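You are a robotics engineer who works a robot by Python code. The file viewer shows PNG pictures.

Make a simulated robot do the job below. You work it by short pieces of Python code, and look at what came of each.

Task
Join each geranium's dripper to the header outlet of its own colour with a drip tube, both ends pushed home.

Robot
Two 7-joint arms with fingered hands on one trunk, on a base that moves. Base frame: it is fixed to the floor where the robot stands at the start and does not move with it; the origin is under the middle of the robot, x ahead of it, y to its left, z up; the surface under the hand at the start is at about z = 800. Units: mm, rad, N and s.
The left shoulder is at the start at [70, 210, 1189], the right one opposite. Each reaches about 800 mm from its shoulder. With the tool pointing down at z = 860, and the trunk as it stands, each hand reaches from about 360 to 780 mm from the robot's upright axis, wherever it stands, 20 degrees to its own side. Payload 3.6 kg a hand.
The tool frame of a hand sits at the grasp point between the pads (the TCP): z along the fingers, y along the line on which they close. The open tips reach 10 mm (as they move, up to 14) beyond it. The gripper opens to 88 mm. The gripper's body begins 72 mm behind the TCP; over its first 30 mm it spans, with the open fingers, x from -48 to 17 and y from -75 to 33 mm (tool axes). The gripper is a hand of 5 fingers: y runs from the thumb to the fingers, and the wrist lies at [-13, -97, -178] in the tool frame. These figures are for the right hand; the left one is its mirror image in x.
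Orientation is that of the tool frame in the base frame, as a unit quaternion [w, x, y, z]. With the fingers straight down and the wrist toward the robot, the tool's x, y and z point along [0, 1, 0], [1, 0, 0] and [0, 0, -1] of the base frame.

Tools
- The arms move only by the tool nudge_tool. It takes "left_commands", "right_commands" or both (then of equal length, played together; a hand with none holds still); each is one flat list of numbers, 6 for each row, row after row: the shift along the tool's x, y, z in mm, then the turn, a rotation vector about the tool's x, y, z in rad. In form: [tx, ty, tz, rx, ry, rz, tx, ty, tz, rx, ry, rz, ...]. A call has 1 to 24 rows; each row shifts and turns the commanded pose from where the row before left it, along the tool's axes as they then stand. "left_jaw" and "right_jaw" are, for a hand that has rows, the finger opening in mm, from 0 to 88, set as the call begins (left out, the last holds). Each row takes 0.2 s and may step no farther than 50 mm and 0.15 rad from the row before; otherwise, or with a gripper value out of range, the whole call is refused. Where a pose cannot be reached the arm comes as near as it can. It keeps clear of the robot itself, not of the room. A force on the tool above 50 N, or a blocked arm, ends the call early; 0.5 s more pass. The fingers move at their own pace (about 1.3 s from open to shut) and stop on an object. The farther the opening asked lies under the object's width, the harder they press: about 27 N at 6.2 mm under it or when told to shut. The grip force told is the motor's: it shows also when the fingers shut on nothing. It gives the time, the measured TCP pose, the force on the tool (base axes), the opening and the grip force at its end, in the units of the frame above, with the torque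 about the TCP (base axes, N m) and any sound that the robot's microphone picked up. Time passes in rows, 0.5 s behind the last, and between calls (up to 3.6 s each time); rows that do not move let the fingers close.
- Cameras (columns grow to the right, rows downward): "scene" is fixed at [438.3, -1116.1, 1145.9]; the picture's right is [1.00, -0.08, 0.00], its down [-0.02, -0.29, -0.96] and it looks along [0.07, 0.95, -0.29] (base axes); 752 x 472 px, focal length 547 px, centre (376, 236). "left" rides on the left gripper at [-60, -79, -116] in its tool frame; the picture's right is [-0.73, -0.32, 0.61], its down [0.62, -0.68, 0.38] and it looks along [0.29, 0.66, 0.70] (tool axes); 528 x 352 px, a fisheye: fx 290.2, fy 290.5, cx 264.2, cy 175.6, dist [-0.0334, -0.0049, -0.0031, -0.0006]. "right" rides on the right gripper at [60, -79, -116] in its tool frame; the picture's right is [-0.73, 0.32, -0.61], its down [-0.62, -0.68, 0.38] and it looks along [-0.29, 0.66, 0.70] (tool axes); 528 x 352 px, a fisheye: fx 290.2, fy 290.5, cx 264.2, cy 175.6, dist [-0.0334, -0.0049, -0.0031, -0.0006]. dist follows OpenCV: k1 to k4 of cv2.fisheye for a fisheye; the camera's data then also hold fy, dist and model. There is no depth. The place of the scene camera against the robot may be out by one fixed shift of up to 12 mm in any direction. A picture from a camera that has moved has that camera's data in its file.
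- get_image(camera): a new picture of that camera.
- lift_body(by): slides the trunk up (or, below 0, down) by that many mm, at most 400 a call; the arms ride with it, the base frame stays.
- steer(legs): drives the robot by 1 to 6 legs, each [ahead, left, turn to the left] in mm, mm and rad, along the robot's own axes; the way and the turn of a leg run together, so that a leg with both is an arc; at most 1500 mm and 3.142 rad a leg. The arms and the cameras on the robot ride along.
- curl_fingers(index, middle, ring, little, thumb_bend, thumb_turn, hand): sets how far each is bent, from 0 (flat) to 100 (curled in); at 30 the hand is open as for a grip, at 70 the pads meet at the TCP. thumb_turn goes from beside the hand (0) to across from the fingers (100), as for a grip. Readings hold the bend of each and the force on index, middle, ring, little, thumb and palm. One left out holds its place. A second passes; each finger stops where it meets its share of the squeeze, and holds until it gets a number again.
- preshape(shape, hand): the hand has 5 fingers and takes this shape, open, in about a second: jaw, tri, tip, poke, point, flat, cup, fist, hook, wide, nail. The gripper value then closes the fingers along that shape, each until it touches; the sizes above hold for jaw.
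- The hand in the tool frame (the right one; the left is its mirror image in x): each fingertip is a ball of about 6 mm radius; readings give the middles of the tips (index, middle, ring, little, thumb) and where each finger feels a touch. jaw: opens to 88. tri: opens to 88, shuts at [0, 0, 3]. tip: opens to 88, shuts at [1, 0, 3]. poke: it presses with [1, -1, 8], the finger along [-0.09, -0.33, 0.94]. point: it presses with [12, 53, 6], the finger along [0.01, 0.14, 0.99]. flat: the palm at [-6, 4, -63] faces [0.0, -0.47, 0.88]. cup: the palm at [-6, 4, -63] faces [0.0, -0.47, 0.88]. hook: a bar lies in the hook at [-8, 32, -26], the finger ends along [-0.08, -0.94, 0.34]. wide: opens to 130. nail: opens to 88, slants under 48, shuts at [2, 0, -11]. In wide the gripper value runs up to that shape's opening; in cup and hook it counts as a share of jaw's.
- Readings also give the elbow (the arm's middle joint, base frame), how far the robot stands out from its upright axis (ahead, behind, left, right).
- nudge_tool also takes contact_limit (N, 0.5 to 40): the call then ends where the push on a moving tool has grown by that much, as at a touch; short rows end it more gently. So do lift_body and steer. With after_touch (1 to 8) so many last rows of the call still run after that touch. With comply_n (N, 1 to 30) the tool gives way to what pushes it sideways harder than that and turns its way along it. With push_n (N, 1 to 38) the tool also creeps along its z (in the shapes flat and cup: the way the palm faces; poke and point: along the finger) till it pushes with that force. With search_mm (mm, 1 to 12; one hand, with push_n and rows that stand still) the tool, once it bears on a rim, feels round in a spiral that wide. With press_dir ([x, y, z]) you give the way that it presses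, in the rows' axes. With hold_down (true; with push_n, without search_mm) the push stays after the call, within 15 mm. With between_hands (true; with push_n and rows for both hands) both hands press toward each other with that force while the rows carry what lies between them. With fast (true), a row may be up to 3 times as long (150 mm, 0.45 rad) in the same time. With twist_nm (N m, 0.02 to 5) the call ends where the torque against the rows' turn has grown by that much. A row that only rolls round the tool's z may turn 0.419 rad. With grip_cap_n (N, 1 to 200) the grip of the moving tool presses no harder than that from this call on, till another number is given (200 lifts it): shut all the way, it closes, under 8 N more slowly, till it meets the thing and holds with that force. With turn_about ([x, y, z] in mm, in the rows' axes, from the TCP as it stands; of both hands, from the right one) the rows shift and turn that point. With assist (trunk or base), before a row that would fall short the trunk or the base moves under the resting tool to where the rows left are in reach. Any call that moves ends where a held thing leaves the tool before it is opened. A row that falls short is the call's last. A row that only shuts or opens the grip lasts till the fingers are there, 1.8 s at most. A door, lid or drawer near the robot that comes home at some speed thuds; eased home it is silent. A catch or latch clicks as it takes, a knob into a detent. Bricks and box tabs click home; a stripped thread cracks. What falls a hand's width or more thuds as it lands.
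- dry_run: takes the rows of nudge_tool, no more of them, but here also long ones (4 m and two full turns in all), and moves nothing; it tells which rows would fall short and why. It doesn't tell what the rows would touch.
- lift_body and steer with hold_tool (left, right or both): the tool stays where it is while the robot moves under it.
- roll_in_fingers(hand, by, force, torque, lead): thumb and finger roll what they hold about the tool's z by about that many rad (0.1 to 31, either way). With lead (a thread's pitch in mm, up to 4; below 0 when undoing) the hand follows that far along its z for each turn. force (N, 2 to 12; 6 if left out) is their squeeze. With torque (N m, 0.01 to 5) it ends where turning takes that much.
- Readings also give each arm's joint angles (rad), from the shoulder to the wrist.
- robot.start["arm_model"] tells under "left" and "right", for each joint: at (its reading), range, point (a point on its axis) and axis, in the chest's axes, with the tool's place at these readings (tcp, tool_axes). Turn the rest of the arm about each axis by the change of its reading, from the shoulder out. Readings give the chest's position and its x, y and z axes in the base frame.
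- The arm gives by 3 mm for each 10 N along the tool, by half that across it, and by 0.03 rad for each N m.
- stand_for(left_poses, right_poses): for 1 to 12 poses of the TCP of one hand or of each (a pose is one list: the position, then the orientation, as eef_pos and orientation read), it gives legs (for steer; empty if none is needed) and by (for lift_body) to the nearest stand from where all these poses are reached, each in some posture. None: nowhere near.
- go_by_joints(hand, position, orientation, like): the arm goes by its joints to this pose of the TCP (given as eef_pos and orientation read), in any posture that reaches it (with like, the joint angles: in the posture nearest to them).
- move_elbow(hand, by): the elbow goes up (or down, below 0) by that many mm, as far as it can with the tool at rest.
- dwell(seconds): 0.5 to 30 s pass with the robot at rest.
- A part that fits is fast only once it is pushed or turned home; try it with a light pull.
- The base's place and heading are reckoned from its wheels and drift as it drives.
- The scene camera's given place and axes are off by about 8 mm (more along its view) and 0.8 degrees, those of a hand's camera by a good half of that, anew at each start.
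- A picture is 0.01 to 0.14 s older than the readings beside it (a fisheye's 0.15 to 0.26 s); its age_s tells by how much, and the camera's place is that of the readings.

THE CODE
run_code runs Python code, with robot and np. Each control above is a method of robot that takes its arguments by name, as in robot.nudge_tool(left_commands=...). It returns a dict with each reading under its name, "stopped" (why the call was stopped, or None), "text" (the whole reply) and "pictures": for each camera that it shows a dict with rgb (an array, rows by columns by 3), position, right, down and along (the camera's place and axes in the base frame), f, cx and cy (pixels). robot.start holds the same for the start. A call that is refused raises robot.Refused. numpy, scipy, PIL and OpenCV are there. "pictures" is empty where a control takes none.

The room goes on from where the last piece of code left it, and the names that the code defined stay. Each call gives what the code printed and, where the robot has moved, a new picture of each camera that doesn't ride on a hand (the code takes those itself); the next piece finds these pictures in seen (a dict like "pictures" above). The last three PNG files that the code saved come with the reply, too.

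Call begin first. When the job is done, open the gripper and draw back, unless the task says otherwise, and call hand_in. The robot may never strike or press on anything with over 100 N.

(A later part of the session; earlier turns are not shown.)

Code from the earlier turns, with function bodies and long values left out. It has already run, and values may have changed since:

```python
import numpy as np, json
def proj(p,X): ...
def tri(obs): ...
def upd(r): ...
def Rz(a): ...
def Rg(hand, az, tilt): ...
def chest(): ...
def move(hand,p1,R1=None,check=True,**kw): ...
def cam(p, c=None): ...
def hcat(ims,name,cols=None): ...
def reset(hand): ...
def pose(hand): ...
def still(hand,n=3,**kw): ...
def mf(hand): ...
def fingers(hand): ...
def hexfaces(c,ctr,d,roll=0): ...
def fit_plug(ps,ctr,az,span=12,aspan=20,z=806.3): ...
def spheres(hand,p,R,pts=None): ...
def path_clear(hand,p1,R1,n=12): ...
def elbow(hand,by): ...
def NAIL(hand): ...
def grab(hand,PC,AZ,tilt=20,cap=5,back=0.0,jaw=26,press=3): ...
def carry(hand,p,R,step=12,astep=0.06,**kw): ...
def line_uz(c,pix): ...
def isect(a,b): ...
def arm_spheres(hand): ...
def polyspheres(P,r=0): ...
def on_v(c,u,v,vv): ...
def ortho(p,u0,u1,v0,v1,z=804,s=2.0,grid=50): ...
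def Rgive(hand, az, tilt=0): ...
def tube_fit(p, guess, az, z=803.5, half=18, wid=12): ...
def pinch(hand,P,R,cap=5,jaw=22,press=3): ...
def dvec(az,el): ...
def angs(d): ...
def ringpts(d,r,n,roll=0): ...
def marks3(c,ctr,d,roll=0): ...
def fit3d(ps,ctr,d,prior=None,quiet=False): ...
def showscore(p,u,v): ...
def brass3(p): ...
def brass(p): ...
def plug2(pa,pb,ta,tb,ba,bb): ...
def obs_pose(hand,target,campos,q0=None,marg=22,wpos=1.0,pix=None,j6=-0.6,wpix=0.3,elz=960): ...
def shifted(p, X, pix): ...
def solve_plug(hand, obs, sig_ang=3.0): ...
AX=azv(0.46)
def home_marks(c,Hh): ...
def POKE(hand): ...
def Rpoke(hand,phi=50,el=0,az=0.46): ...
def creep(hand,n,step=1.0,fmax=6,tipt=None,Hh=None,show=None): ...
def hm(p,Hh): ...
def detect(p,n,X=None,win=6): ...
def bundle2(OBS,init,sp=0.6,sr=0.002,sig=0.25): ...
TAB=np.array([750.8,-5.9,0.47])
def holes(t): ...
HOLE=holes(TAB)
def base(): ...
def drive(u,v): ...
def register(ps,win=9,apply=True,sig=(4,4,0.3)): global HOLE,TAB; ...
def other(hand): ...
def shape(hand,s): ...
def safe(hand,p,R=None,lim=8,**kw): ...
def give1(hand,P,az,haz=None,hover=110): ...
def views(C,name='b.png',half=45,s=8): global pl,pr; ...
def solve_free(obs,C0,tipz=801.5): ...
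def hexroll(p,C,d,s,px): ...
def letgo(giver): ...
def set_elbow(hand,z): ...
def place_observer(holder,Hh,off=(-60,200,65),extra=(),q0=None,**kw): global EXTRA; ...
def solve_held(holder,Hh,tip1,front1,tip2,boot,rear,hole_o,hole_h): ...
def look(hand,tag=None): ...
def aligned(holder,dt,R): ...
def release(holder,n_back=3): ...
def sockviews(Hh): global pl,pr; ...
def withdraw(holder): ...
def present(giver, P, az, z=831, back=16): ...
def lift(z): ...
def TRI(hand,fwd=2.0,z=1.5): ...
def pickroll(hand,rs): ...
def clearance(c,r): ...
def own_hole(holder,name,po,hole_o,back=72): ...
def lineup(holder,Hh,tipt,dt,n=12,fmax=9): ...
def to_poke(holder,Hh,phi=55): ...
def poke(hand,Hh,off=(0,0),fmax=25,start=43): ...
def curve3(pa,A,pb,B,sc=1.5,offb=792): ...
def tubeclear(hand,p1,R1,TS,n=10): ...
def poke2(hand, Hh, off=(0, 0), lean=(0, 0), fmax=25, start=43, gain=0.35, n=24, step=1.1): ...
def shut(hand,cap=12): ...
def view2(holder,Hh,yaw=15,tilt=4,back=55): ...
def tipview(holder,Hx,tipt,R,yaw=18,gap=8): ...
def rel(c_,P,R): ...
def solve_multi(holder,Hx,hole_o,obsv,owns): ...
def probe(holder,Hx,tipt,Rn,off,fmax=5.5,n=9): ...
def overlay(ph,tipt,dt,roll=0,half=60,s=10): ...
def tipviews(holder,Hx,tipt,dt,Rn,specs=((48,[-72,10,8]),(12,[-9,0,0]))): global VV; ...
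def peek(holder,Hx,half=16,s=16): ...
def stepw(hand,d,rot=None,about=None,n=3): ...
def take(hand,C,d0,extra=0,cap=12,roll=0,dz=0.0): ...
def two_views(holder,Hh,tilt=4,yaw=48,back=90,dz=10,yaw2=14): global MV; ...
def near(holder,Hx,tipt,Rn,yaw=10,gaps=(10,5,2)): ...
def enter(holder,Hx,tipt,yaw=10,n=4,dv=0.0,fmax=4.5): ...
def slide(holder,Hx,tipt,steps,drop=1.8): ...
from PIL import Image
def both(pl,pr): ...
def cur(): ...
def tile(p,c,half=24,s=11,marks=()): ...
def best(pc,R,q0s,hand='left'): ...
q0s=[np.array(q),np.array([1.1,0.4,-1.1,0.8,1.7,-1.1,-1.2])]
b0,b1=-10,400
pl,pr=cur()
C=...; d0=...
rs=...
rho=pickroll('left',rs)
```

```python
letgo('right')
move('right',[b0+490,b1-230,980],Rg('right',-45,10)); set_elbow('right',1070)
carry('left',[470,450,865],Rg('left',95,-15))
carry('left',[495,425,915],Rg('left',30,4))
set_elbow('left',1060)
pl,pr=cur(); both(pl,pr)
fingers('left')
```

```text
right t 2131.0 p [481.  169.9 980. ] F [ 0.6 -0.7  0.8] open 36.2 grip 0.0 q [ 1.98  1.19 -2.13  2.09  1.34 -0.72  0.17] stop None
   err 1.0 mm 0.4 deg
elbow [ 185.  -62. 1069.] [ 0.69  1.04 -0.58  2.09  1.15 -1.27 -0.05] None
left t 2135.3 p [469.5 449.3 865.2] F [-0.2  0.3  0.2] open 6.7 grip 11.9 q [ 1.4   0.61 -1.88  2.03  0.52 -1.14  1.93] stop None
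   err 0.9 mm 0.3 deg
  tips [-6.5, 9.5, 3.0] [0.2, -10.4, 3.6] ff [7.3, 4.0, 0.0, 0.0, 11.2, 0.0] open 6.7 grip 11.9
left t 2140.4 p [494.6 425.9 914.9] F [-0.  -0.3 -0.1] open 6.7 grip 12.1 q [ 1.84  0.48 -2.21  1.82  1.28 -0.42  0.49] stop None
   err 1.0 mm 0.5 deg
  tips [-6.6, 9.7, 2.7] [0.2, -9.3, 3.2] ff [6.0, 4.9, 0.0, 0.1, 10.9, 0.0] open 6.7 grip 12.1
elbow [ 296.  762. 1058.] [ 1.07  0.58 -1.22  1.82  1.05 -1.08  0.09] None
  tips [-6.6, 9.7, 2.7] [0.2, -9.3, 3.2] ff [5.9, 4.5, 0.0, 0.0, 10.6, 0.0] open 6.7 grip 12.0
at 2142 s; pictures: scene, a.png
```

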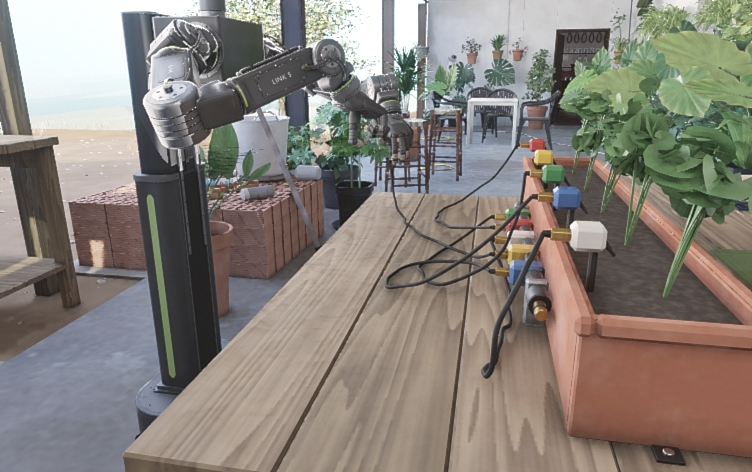

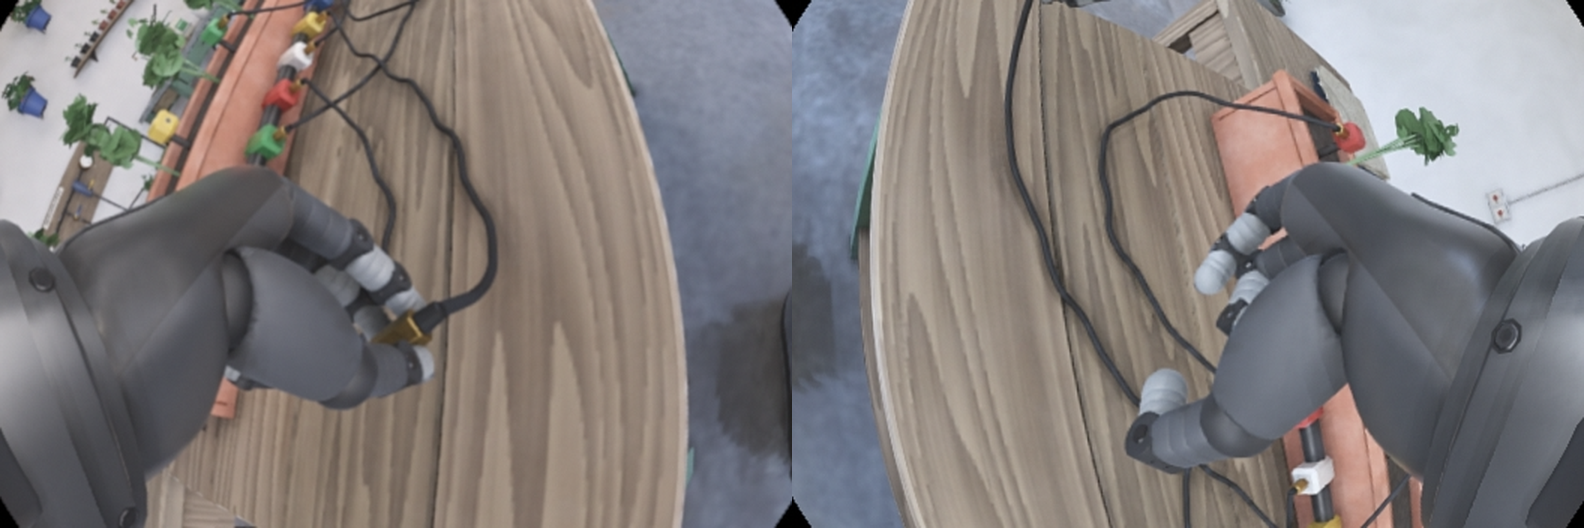

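```python
drive(-10,150)
lift(1240)
drive(110,78)
b0,b1=110,78
print(pose('left')[0],pose('right')[0])
carry('left',[660,168,980],Rg('left',15,4))
pl,pr=cur(); both(pl,pr)
register([pl,pr])
print(HOLE['dY'],TAB,AX,base())
```

```text
base [ -3.8 154.9] 0.017 None
chest [  -2.  151. 1241.] None
base [105.7  69.3] -0.006 None
[619.544  88.647 973.2  ] [ 601.867 -167.735 1040.1  ]
left t 2155.7 p [659.6 167.6 980.6] F [0.1 0.9 0. ] open 7.7 grip 11.9 q [ 1.09  0.68 -1.13  1.59  1.48 -1.09 -0.58] stop None
   err 0.8 mm 0.2 deg
  tips [-5.3, 10.1, 2.6] [-0.7, -10.1, 3.2] ff [6.7, 4.4, 0.1, 0.0, 11.1, 0.0] open 7.7 grip 11.9
register ['dY'] shift [10.22 -2.9  -0.08] res 0.3
[817.623 164.702 970.   ] [768.785 -15.617   0.37 ] [1.    0.006 0.   ] (array([105.705,  69.29 ]), -0.00599999999999995)
at 2156 s; pictures: scene, a.png
```

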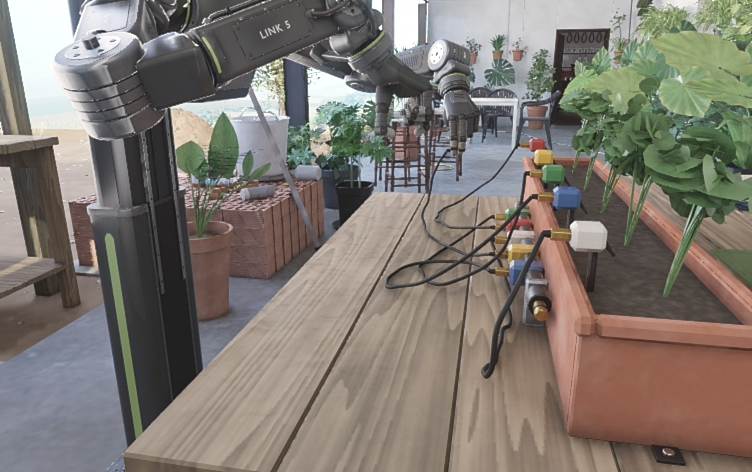

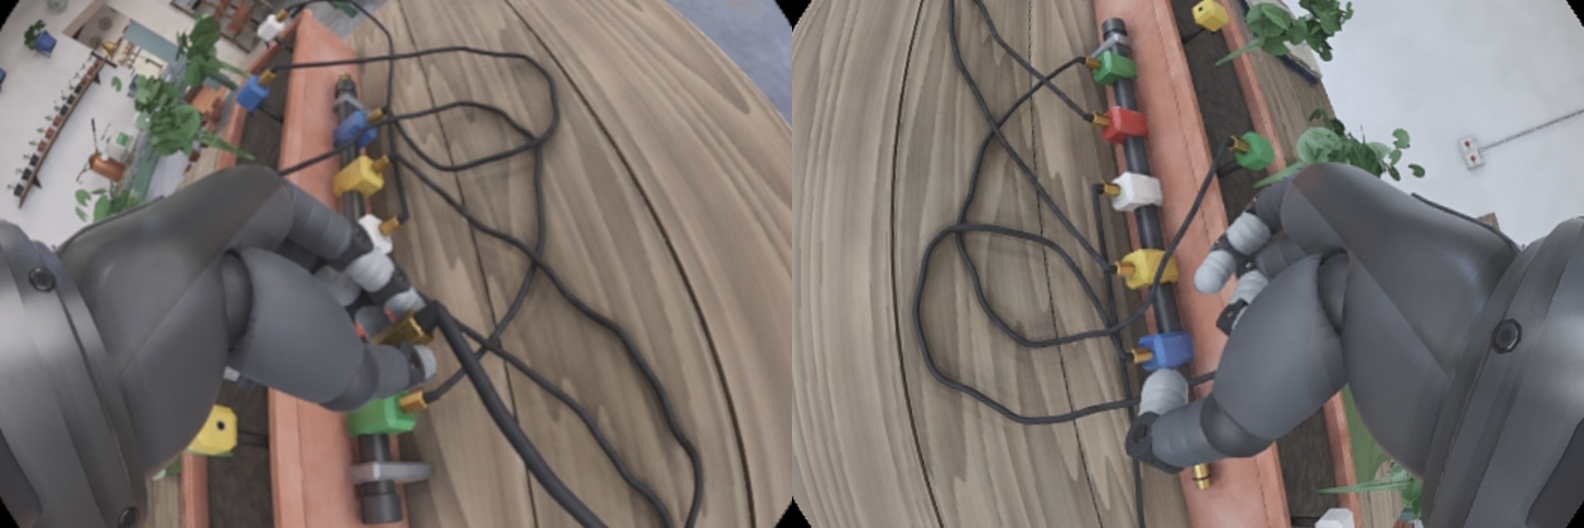

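```python
drive(156,75)
b0,b1=156,75
r=robot.lift_body(by=-40,hold_tool='both'); upd(r); upd(robot.dwell(seconds=0.5)); reset('left'); reset('right')
carry('left',[700,165,980],Rg('left',10,4))
pl,pr=cur()
register([pl,pr])
print(HOLE['dY'],TAB,AX,base(),chest())
Hh=HOLE['dY'].copy()
g=HOLE['dG']
gt=np.array([g+[-10,0,0],g+[-30,0,0],g+[-60,-15,-20],g+[-90,-35,-55],g+[-130,-60,-110]])
ex=polyspheres(gt)
p,R=place_observer('left',Hh,off=(-70,200,50),extra=ex,pix=(178,160),q0=[0.91,0.33,-0.77,1.15,1.83,-0.72,-1.83],wpix=0.5)
both(pl,pr)
```

```text
base [157.2  73.6] -0.004 None
left t 2160.9 p [699.9 164.8 979.7] F [ 0.3 -0.8  0.5] open 7.8 grip 11.8 q [ 1.16  0.67 -1.11  1.62  1.54 -1.18 -0.6 ] stop None
   err 0.3 mm 0.0 deg
  tips [-5.9, 9.4, 2.3] [1.3, -10.5, 1.7] ff [6.3, 4.9, 0.1, 0.1, 11.2, 0.1] open 7.8 grip 11.8
register ['dY'] shift [-2.22 -2.16  0.03] res 0.1
[815.327 162.567 970.   ] [766.569 -17.774   0.395] [1.    0.007 0.   ] (array([157.199,  73.639]), -0.003999999999999948) [ 161.386   77.543 1203.8  ]
obs right tcp [ 823.   65. 1033.] cam-target [ -86. -210.   48.] uv [158. 145.] elbow [ 474. -227. 1045.] q [ 0.92  0.38 -0.73  1.23  1.91 -0.77 -1.8 ] pen 1
(22, 68) every row is in reach
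at 2161 s; pictures: scene, a.png
```

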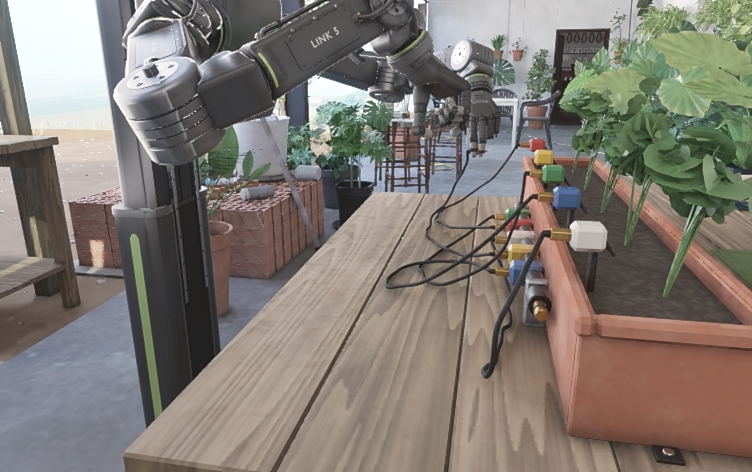

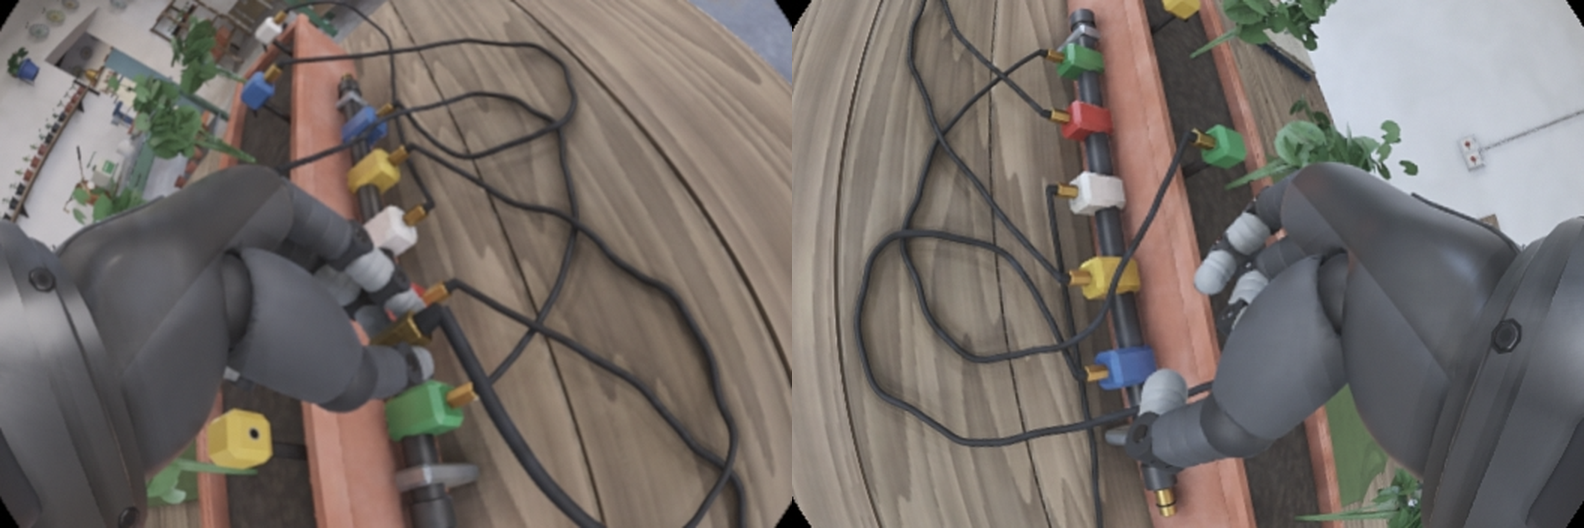

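```python
move('right',p,R)
two_views('left',Hh,back=95,tilt=5)
```

```text
right t 2163.5 p [ 821.3   64.1 1033.1] F [0.6 0.2 0.1] open 36.2 grip 0.1 q [ 0.87  0.33 -0.61  1.26  1.77 -0.84 -1.74] stop None
   err 2.4 mm 0.2 deg
left t 2171.8 p [768.3 163.8 973. ] F [-0.4  0.1 -0.2] open 7.6 grip 11.8 q [ 1.63  0.39 -1.9   0.94  2.45 -1.16 -1.53] stop None
  tips [-5.9, 9.4, 2.3] [0.7, -10.0, 1.8] ff [6.1, 4.4, 0.1, 0.0, 10.7, 0.0] open 7.6 grip 11.8
at 2172 s; pictures: scene, b.png, a.png
```

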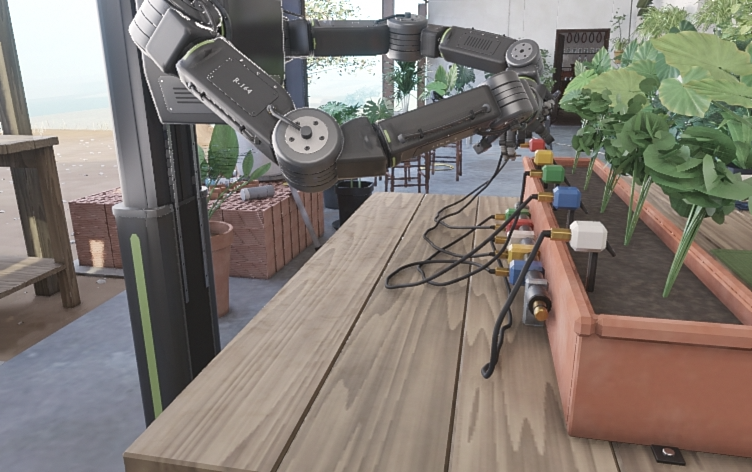

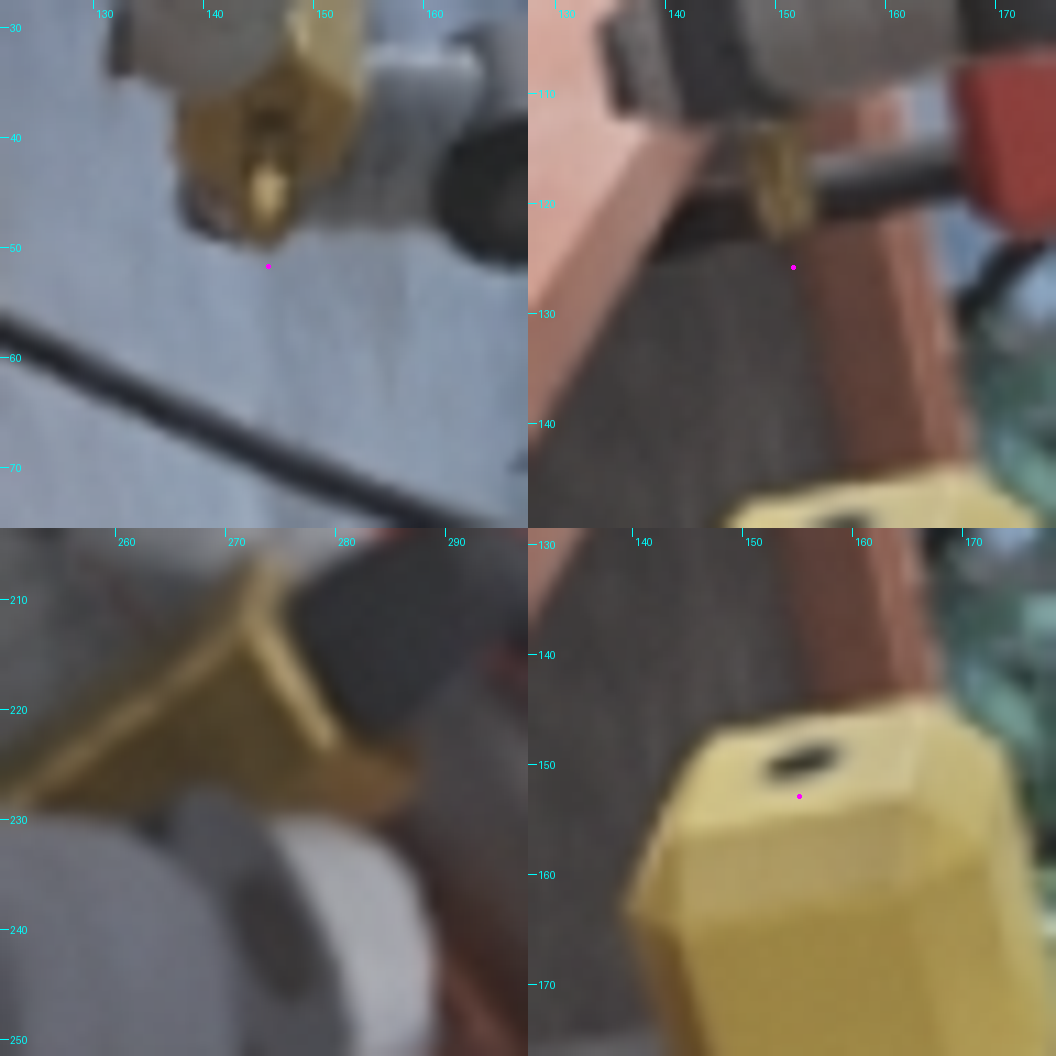

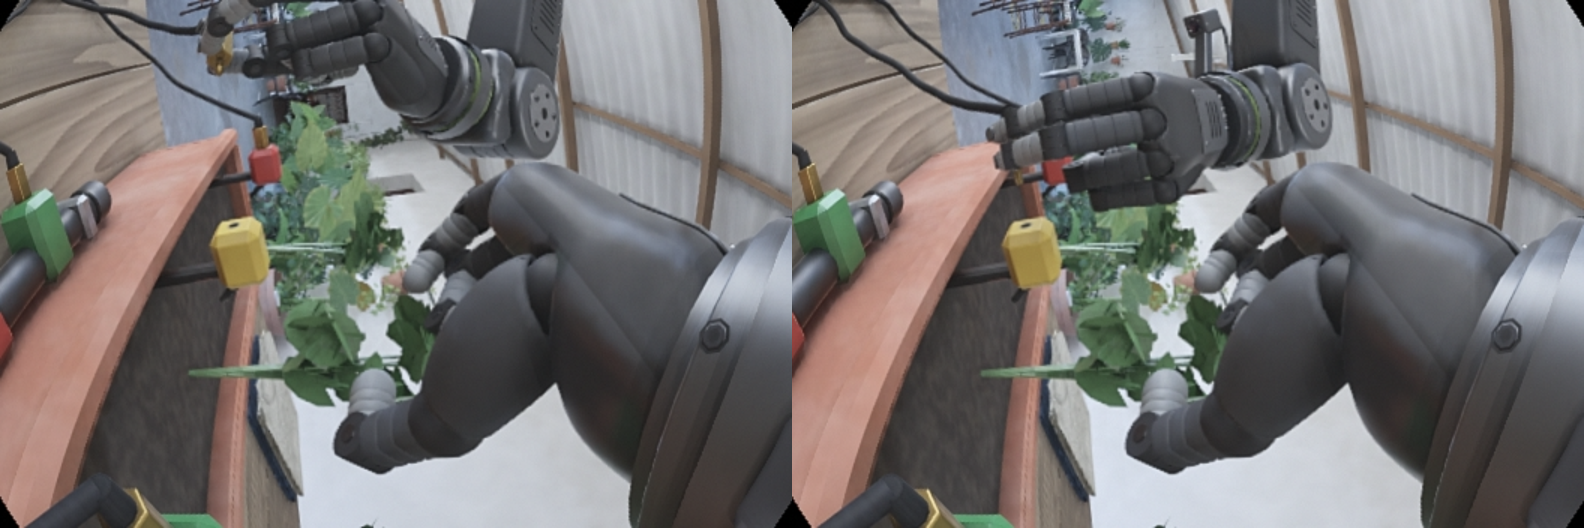

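```python
hole_o=(155.5,149.9)
safe('left',Hh+[-72,0,3],Rg('left',0,5),lim=0)
Hx=own_hole('left','dY',MV[1][0],hole_o)
tipt,dt,co=solve_held('left',Hx,(145.6,48.9),(145.9,38.9),(151.1,122.9),(293.3,206.5),(280,216.3),hole_o,None)
Rn=aligned('left',dt,pose('left')[1])
print(Hx,tipt,dt)
for dep,yw in ((-2,-7),(11,0)):
    Rq=Rz(yw)@Rn; pt=Hx+dep*AX-Rq@tipt
    print(best(pt-(chest()-[0,0,6]),Rq,q0s))
```

```text
left t 2173.0 p [741.7 162.4 972.9] F [-0.   0.8  0.1] open 7.6 grip 12.1 q [ 1.74  0.53 -2.01  1.31  2.39 -0.84 -1.18] stop None
   err 1.6 mm 0.1 deg
hole by both [-1.4  3.8 -0.5] [0.3 0.3]
in tool: C [-0.1 -0.2 -0.9] tip [20.7  1.3  1.9] yaw/pitch [3.9 7.5] res [-0.  -0.  -0.3  1.   0.1 -0.3  1.1 -0.4  1.2  0.1]
observer shift [-0.4  0.  -0.5] own shift [0. 0. 0.] meas-est [-0.7 -1.1  0.1]
[813.932 166.32  969.472] [20.696  1.279  1.864] [0.989 0.068 0.129]
(np.float64(0.41382393295900965), array([ 1.64 ,  0.394, -1.941,  0.955,  2.449, -1.   , -1.399]))
(np.float64(0.47437738328724943), array([ 1.63 ,  0.385, -1.919,  0.943,  2.388, -0.939, -1.269]))
at 2174 s; pictures: scene
```

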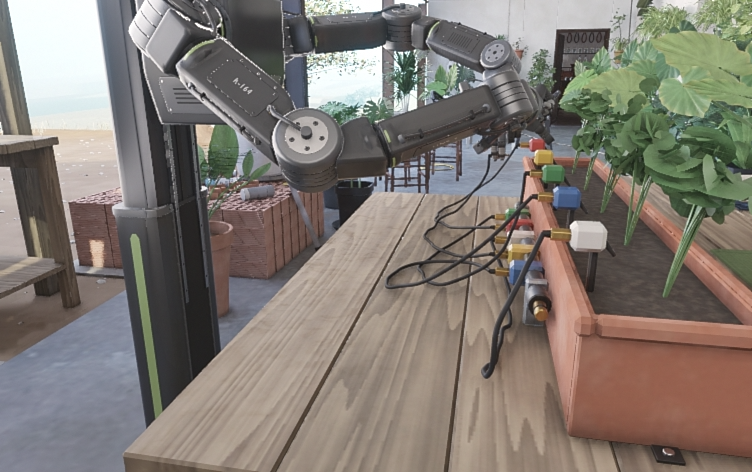

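```python
pl,pr=cur()
u1=proj(cam(pr),Hx); u2=proj(cam(pl),Hx); print(u1,u2)
im=Image.new('RGB',(1056,528)); im.paste(tile(pr,u1,marks=[u1]),(0,0)); im.paste(tile(pl,u2,marks=[u2,proj(cam(pl),Hh)]),(528,0)); im.save('b.png')
```

```text
[154.734 149.644] [198.943 292.958]
at 2174 s; pictures: b.png
```

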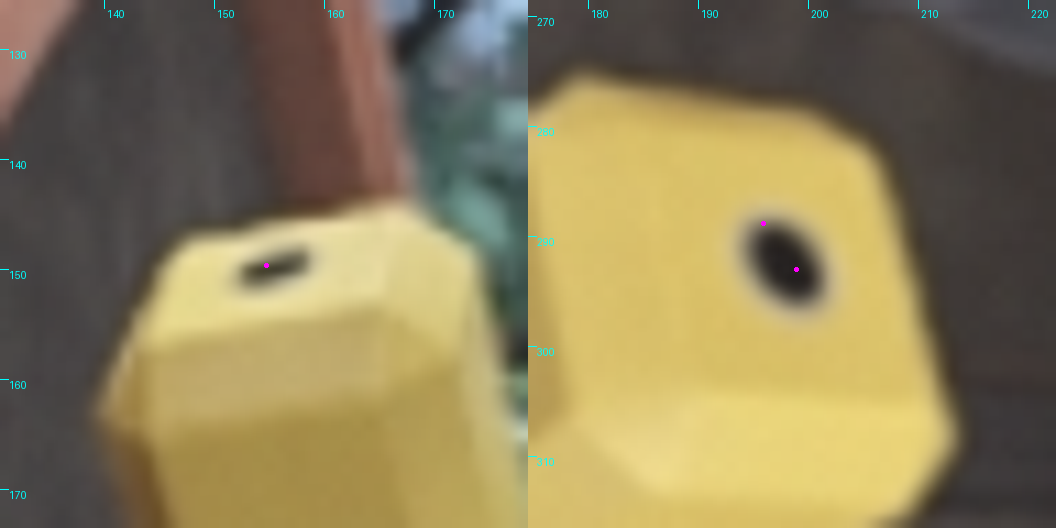

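```python
Hx=Hx+[0,-0.4,0.2]
near('left',Hx,tipt,Rn,yaw=7)
```

```text
[-9.8 -0.1 -0.3] [-0.1  0.4 -0.3]
[-4.7 -0.1 -0.2] [ 0.2  0.  -0.2]
[-1.7  0.  -0.1] [-0.2  0.2 -0.5]
left t 2180.4 p [791.6 168.2 968.7] F [-0.4  0.4  0.6] open 7.2 grip 11.8 q [ 1.63  0.42 -1.91  0.98  2.41 -1.   -1.38] stop None
at 2180 s; pictures: scene, b.png
```

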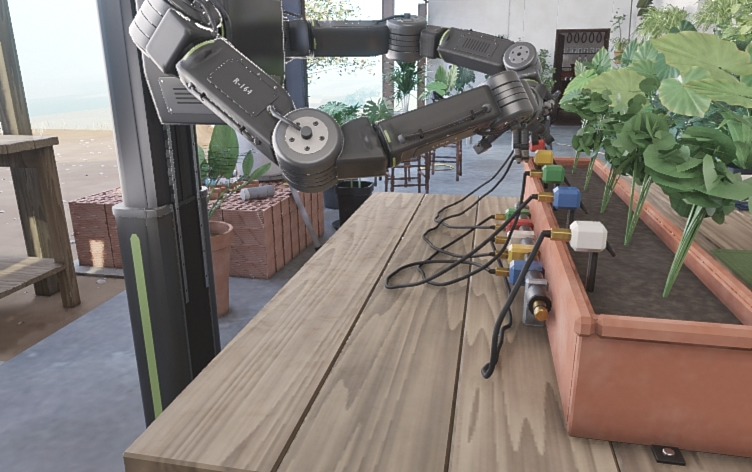

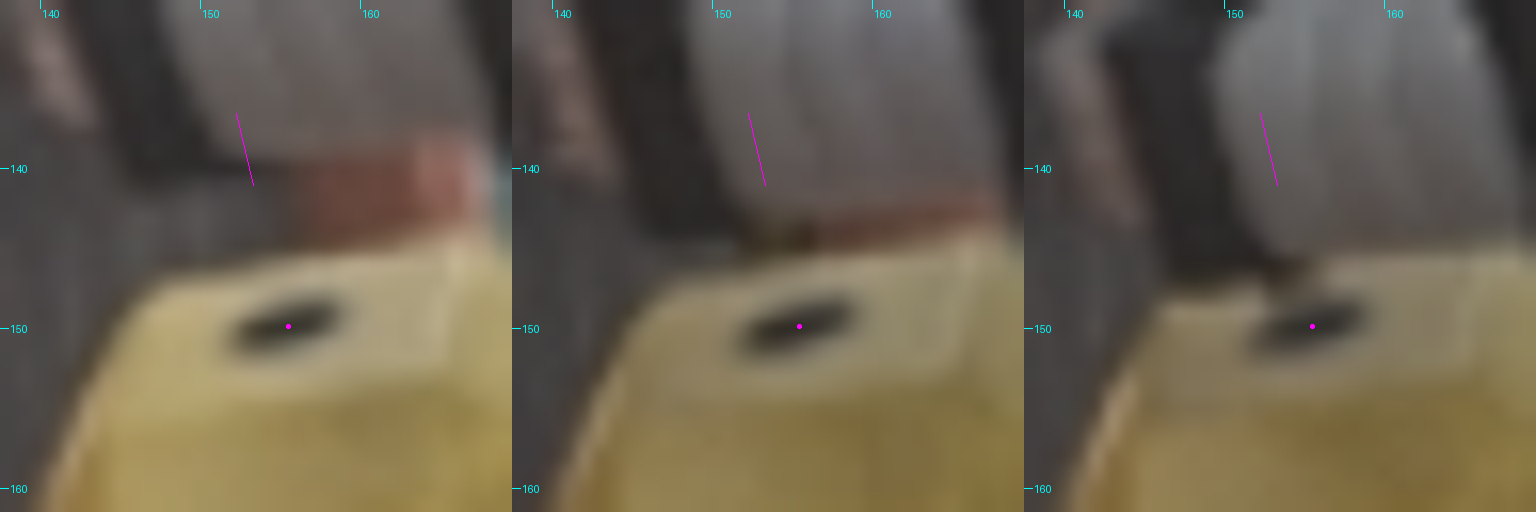

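```python
stepw('left',[0,0,0.35])
enter('left',Hx,tipt,yaw=7)
creep('left',3,1.2,4.5,tipt,Hx,show=[0,1,4])
hcat([peek('left',Hx)],'b.png')
```

```text
[-0.2 -0.1  0.1] [ 0.  -0.2 -0.2]
[ 1.2 -0.2  0.3] [ 0.  -0.2 -0.2]
[2.2 0.  0.1] [-0.3  0.4 -0.3]
[3.1 0.1 0.1] [-1.6  1.1 -0.7]
meas [ 3.4  0.9 -0.2] F [-2.5  0.5 -0.9] ff [ 7.9  2.3 11.1] tips [-7.0, 10.4, 2.8] [6.7, 8.6, 2.1] [-1.5, -9.9, 2.1] 
meas [ 4.1  0.3 -0.7] F [-3.7  0.8 -1.4] ff [ 7.9  2.1 10.9] tips [-7.0, 10.4, 2.8] [8.3, 8.1, 2.6] [-1.5, -9.9, 2.1] 
meas [ 5.4  0.7 -0.5] F [-5.5  0.7 -1. ] ff [ 7.7  2.2 10.7] tips [-7.0, 10.4, 2.8] [8.3, 8.1, 2.6] [-1.5, -9.9, 2.1]
at 2189 s; pictures: scene, b.png
```

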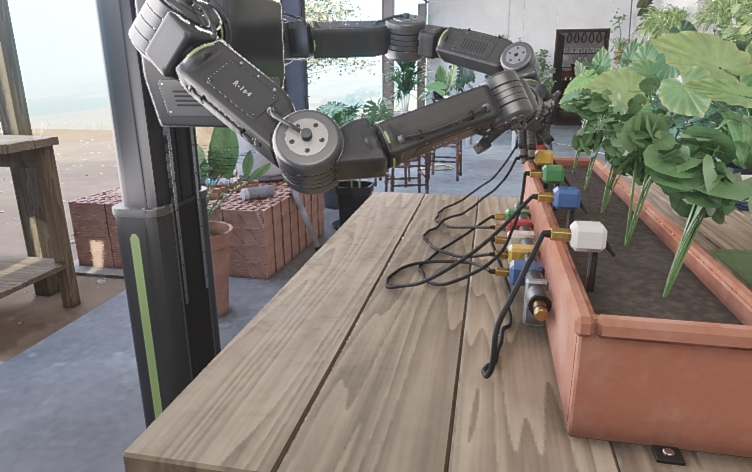

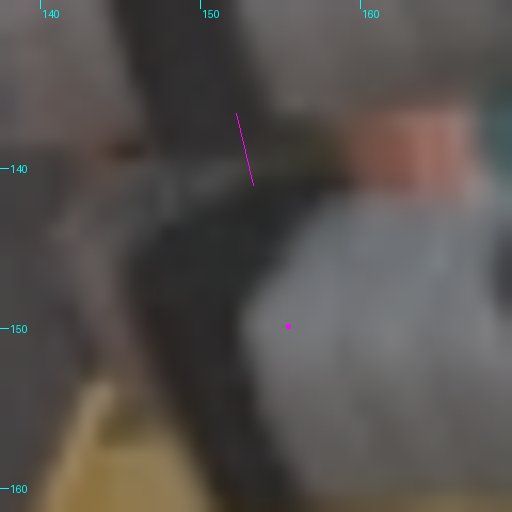

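```python
stepw('left',[0,0.4,-0.2])
creep('left',6,1.2,10.0,tipt,Hx,show=[0,1,4])
sockviews(Hx)
```

```text
meas [ 5.9 -0.  -0.9] F [-6.   0.4 -0.7] ff [ 7.3  2.8 10.9] tips [-7.0, 10.4, 2.8] [6.3, 7.8, 2.3] [0.9, -8.7, 2.6] 
meas [ 6.4  1.3 -1.1] F [-7.5  0.9 -0.6] ff [ 7.2  2.3 10.5] tips [-7.0, 10.4, 2.8] [7.0, 9.3, 3.0] [0.9, -8.7, 2.6] 
meas [ 8.2  0.6 -1.1] F [-8.8  0.9 -0.4] ff [ 7.4  2.5 10.6] tips [-6.8, 8.4, 2.9] [7.0, 9.3, 3.0] [-0.3, -9.0, 2.7] 
meas [10.6  1.5  0.7] F [-9.3  1.4  0.2] ff [7.3 3.8 9.9] tips [-6.8, 8.4, 2.9] [6.3, 8.3, 2.6] [-0.3, -9.0, 2.7] 
meas [11.   1.4  0.6] F [-10.4   1.5   0. ] ff [ 7.2  4.5 10.8] tips [-6.8, 8.4, 2.9] [7.7, 7.7, 2.0] [-0.3, -9.0, 2.7]
at 2194 s; pictures: scene, a.png, b.png
```

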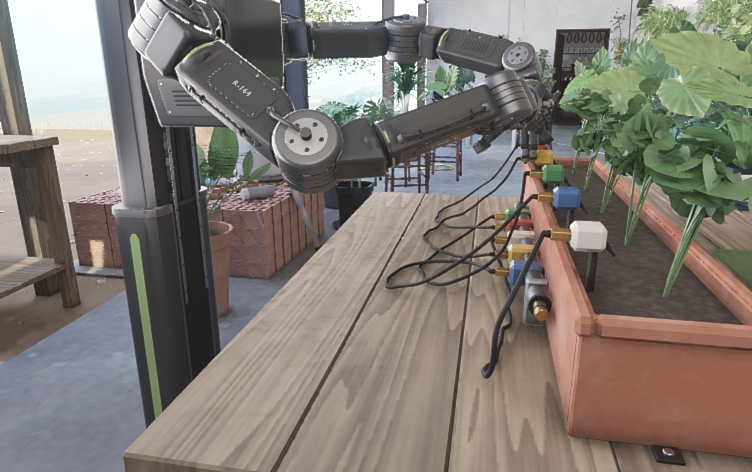

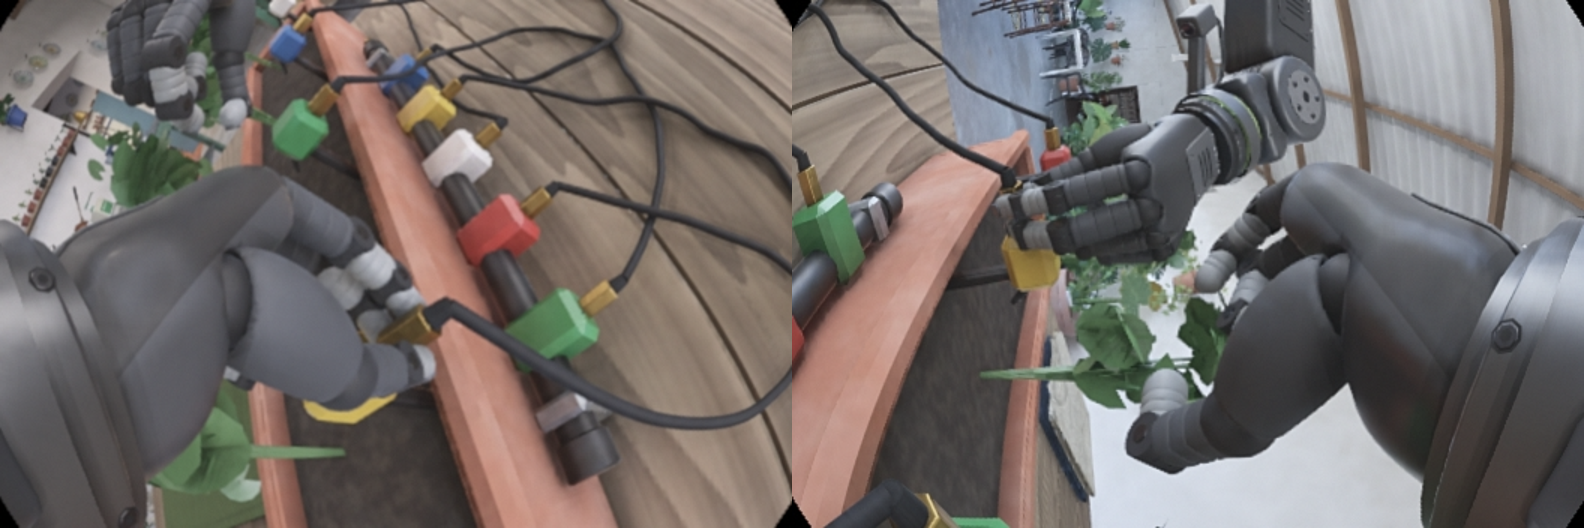

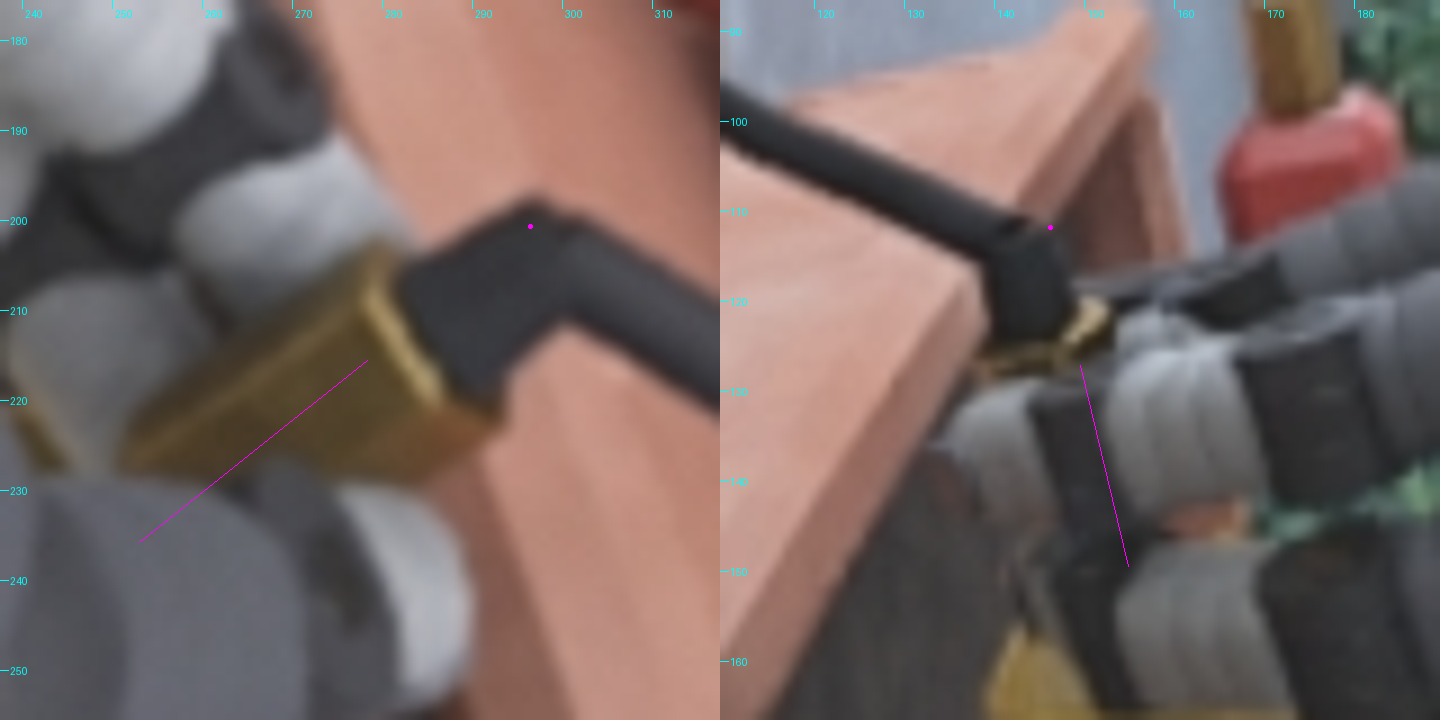

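```python
stepw('left',[0,0,0.8])
release('left')
to_poke('left',Hx)
```

```text
eased to [-4.58  2.63 -1.1 ]
left t 2206.8 p [736.3 171.6 992.8] F [-0.5 -0.3  0.4] open 0.0 grip 0.0 q [ 1.89  0.74 -2.18  1.9   1.3  -0.35 -1.39] stop None
   err 1.2 mm 0.5 deg
left t 2208.7 p [752.  164.8 973.4] F [ 0.  -0.1  0.9] open 0.0 grip 0.1 q [ 1.83  0.69 -2.18  1.82  1.28 -0.32 -1.38] stop None
at 2209 s; pictures: scene, a.png, b.png
```

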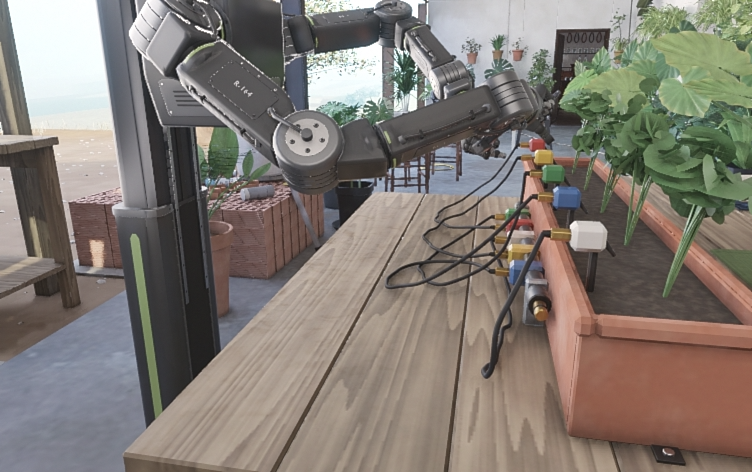

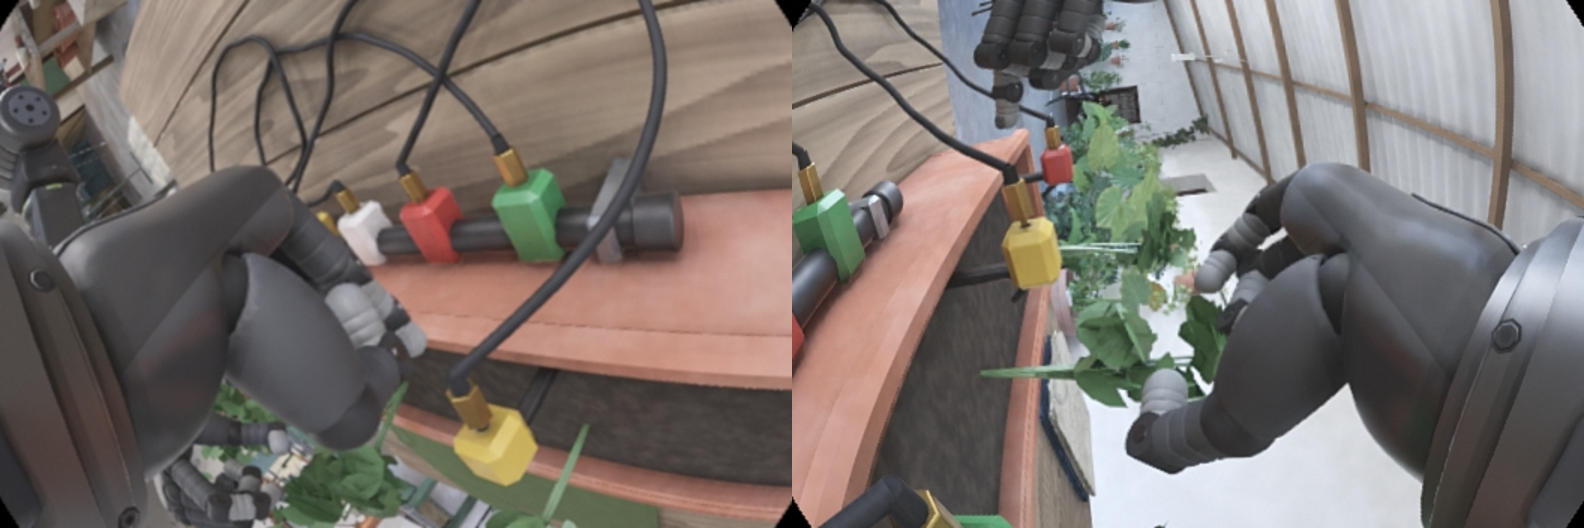

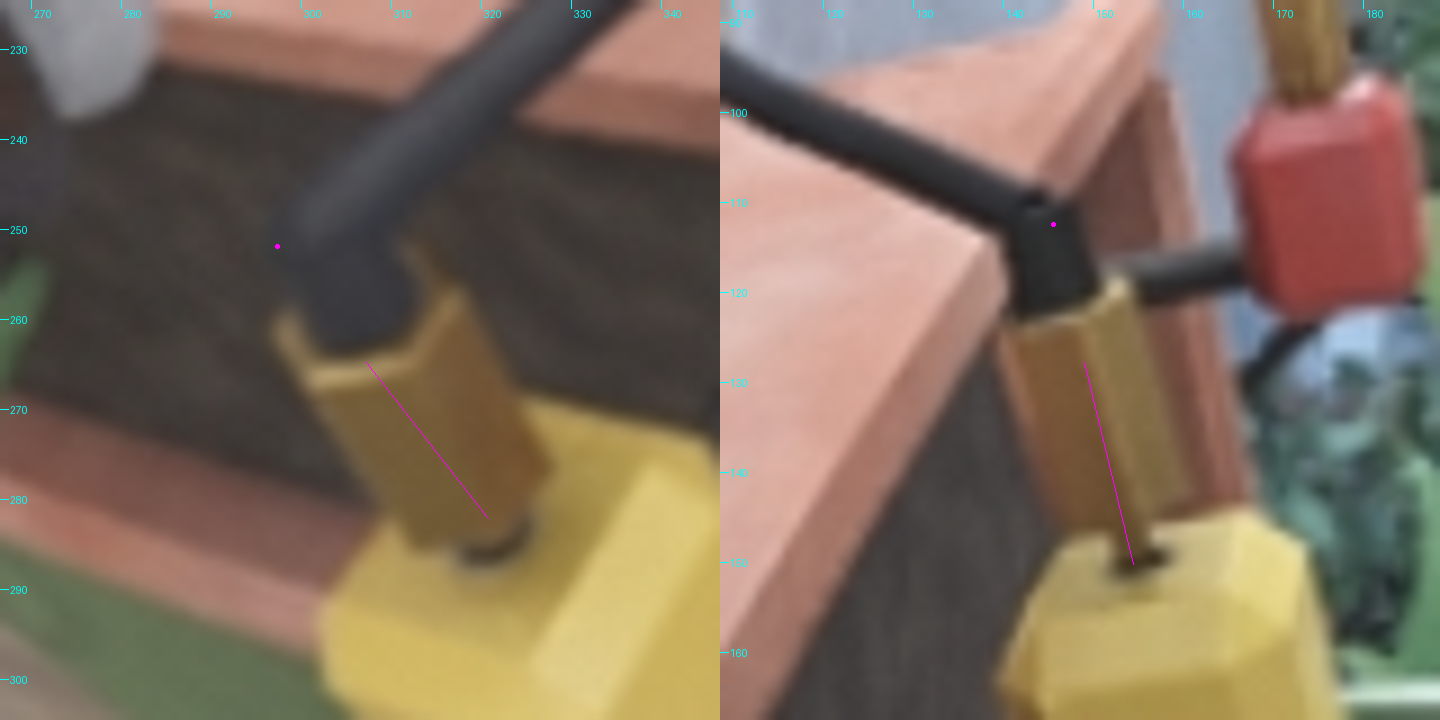

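```python
pl,pr=cur()
cl,cr=cam(pl),cam(pr)
B=tri([(cl,302.8,250.5),(cr,143.7,111.8)]); H2=tri([(cl,321.3,284.0),(cr,155.2,150.2)])
print(B,H2,Hx)
```

```text
(array([781.017, 168.633, 967.682]), array([0.184, 0.184])) (array([814.499, 166.744, 970.375]), array([0.277, 0.277])) [813.932 165.92  969.672]
at 2209 s; pictures: none, as the robot has not moved
```

```python
poke2('left',Hx,(2.2,-1.5),lean=(-0.04,0.05),start=43,fmax=24,step=1.2,gain=0.25); sockviews(Hx)
```

```text
touch at [-33.8   2.5   0.2] True
ball [-38.6   2.5   0.4] F [-3.5  0.1  0.2] side [0. 0.] 
ball [-38.2   2.3   0.5] F [-6.2 -0.1 -0.2] side [-0.   0.1] 
ball [-37.8   2.5   0.4] F [-8.6  0.1  0. ] side [-0.1  0.1] 
ball [-37.6   3.2   1.1] F [-11.1   0.    0.1] side [-0.2  0.2] 
ball [-37.3   3.1   1.4] F [-12.7   0.2   0.1] side [-0.3  0.4] 
ball [-36.8   3.1   1.5] F [-13.7   0.3   0.2] side [-0.3  0.6] 
ball [-37.2   0.5   2.1] F [-15.    0.7   1.1] side [-0.4  0.8] 
ball [-32.8   3.    3.2] F [-13.   -0.1   0.3] side [-0.4  1.2] 
ball [-32.2   2.7   3.6] F [-11.7  -0.1   0.3] side [-0.6  1.5] 
ball [-32.5   3.    4.4] F [-13.    0.4   0.6] side [-0.7  1.7] 
ball [-33.5   1.    3.1] F [-15.7   0.8  -0.5] side [-0.7  2. ] 
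ball [-30.7   2.2   3.2] F [-17.8   3.5   2.4] side [-0.7  2.1] 
ball [-32.2   1.5   4.4] F [-19.    3.6   4.1] side [-0.   2.9] 
ball [-31.8  -0.2   1.6] F [-21.4   4.2   2.8] side [0.7 3.7] 
ball [-31.4   0.4   3.3] F [-23.    2.7   1.5] side [1.5 4.5] 
ball [-31.    3.1   4.6] F [-25.6   2.2  -0.4] side [1.9 5.1]
at 2234 s; pictures: scene, a.png, b.png
```

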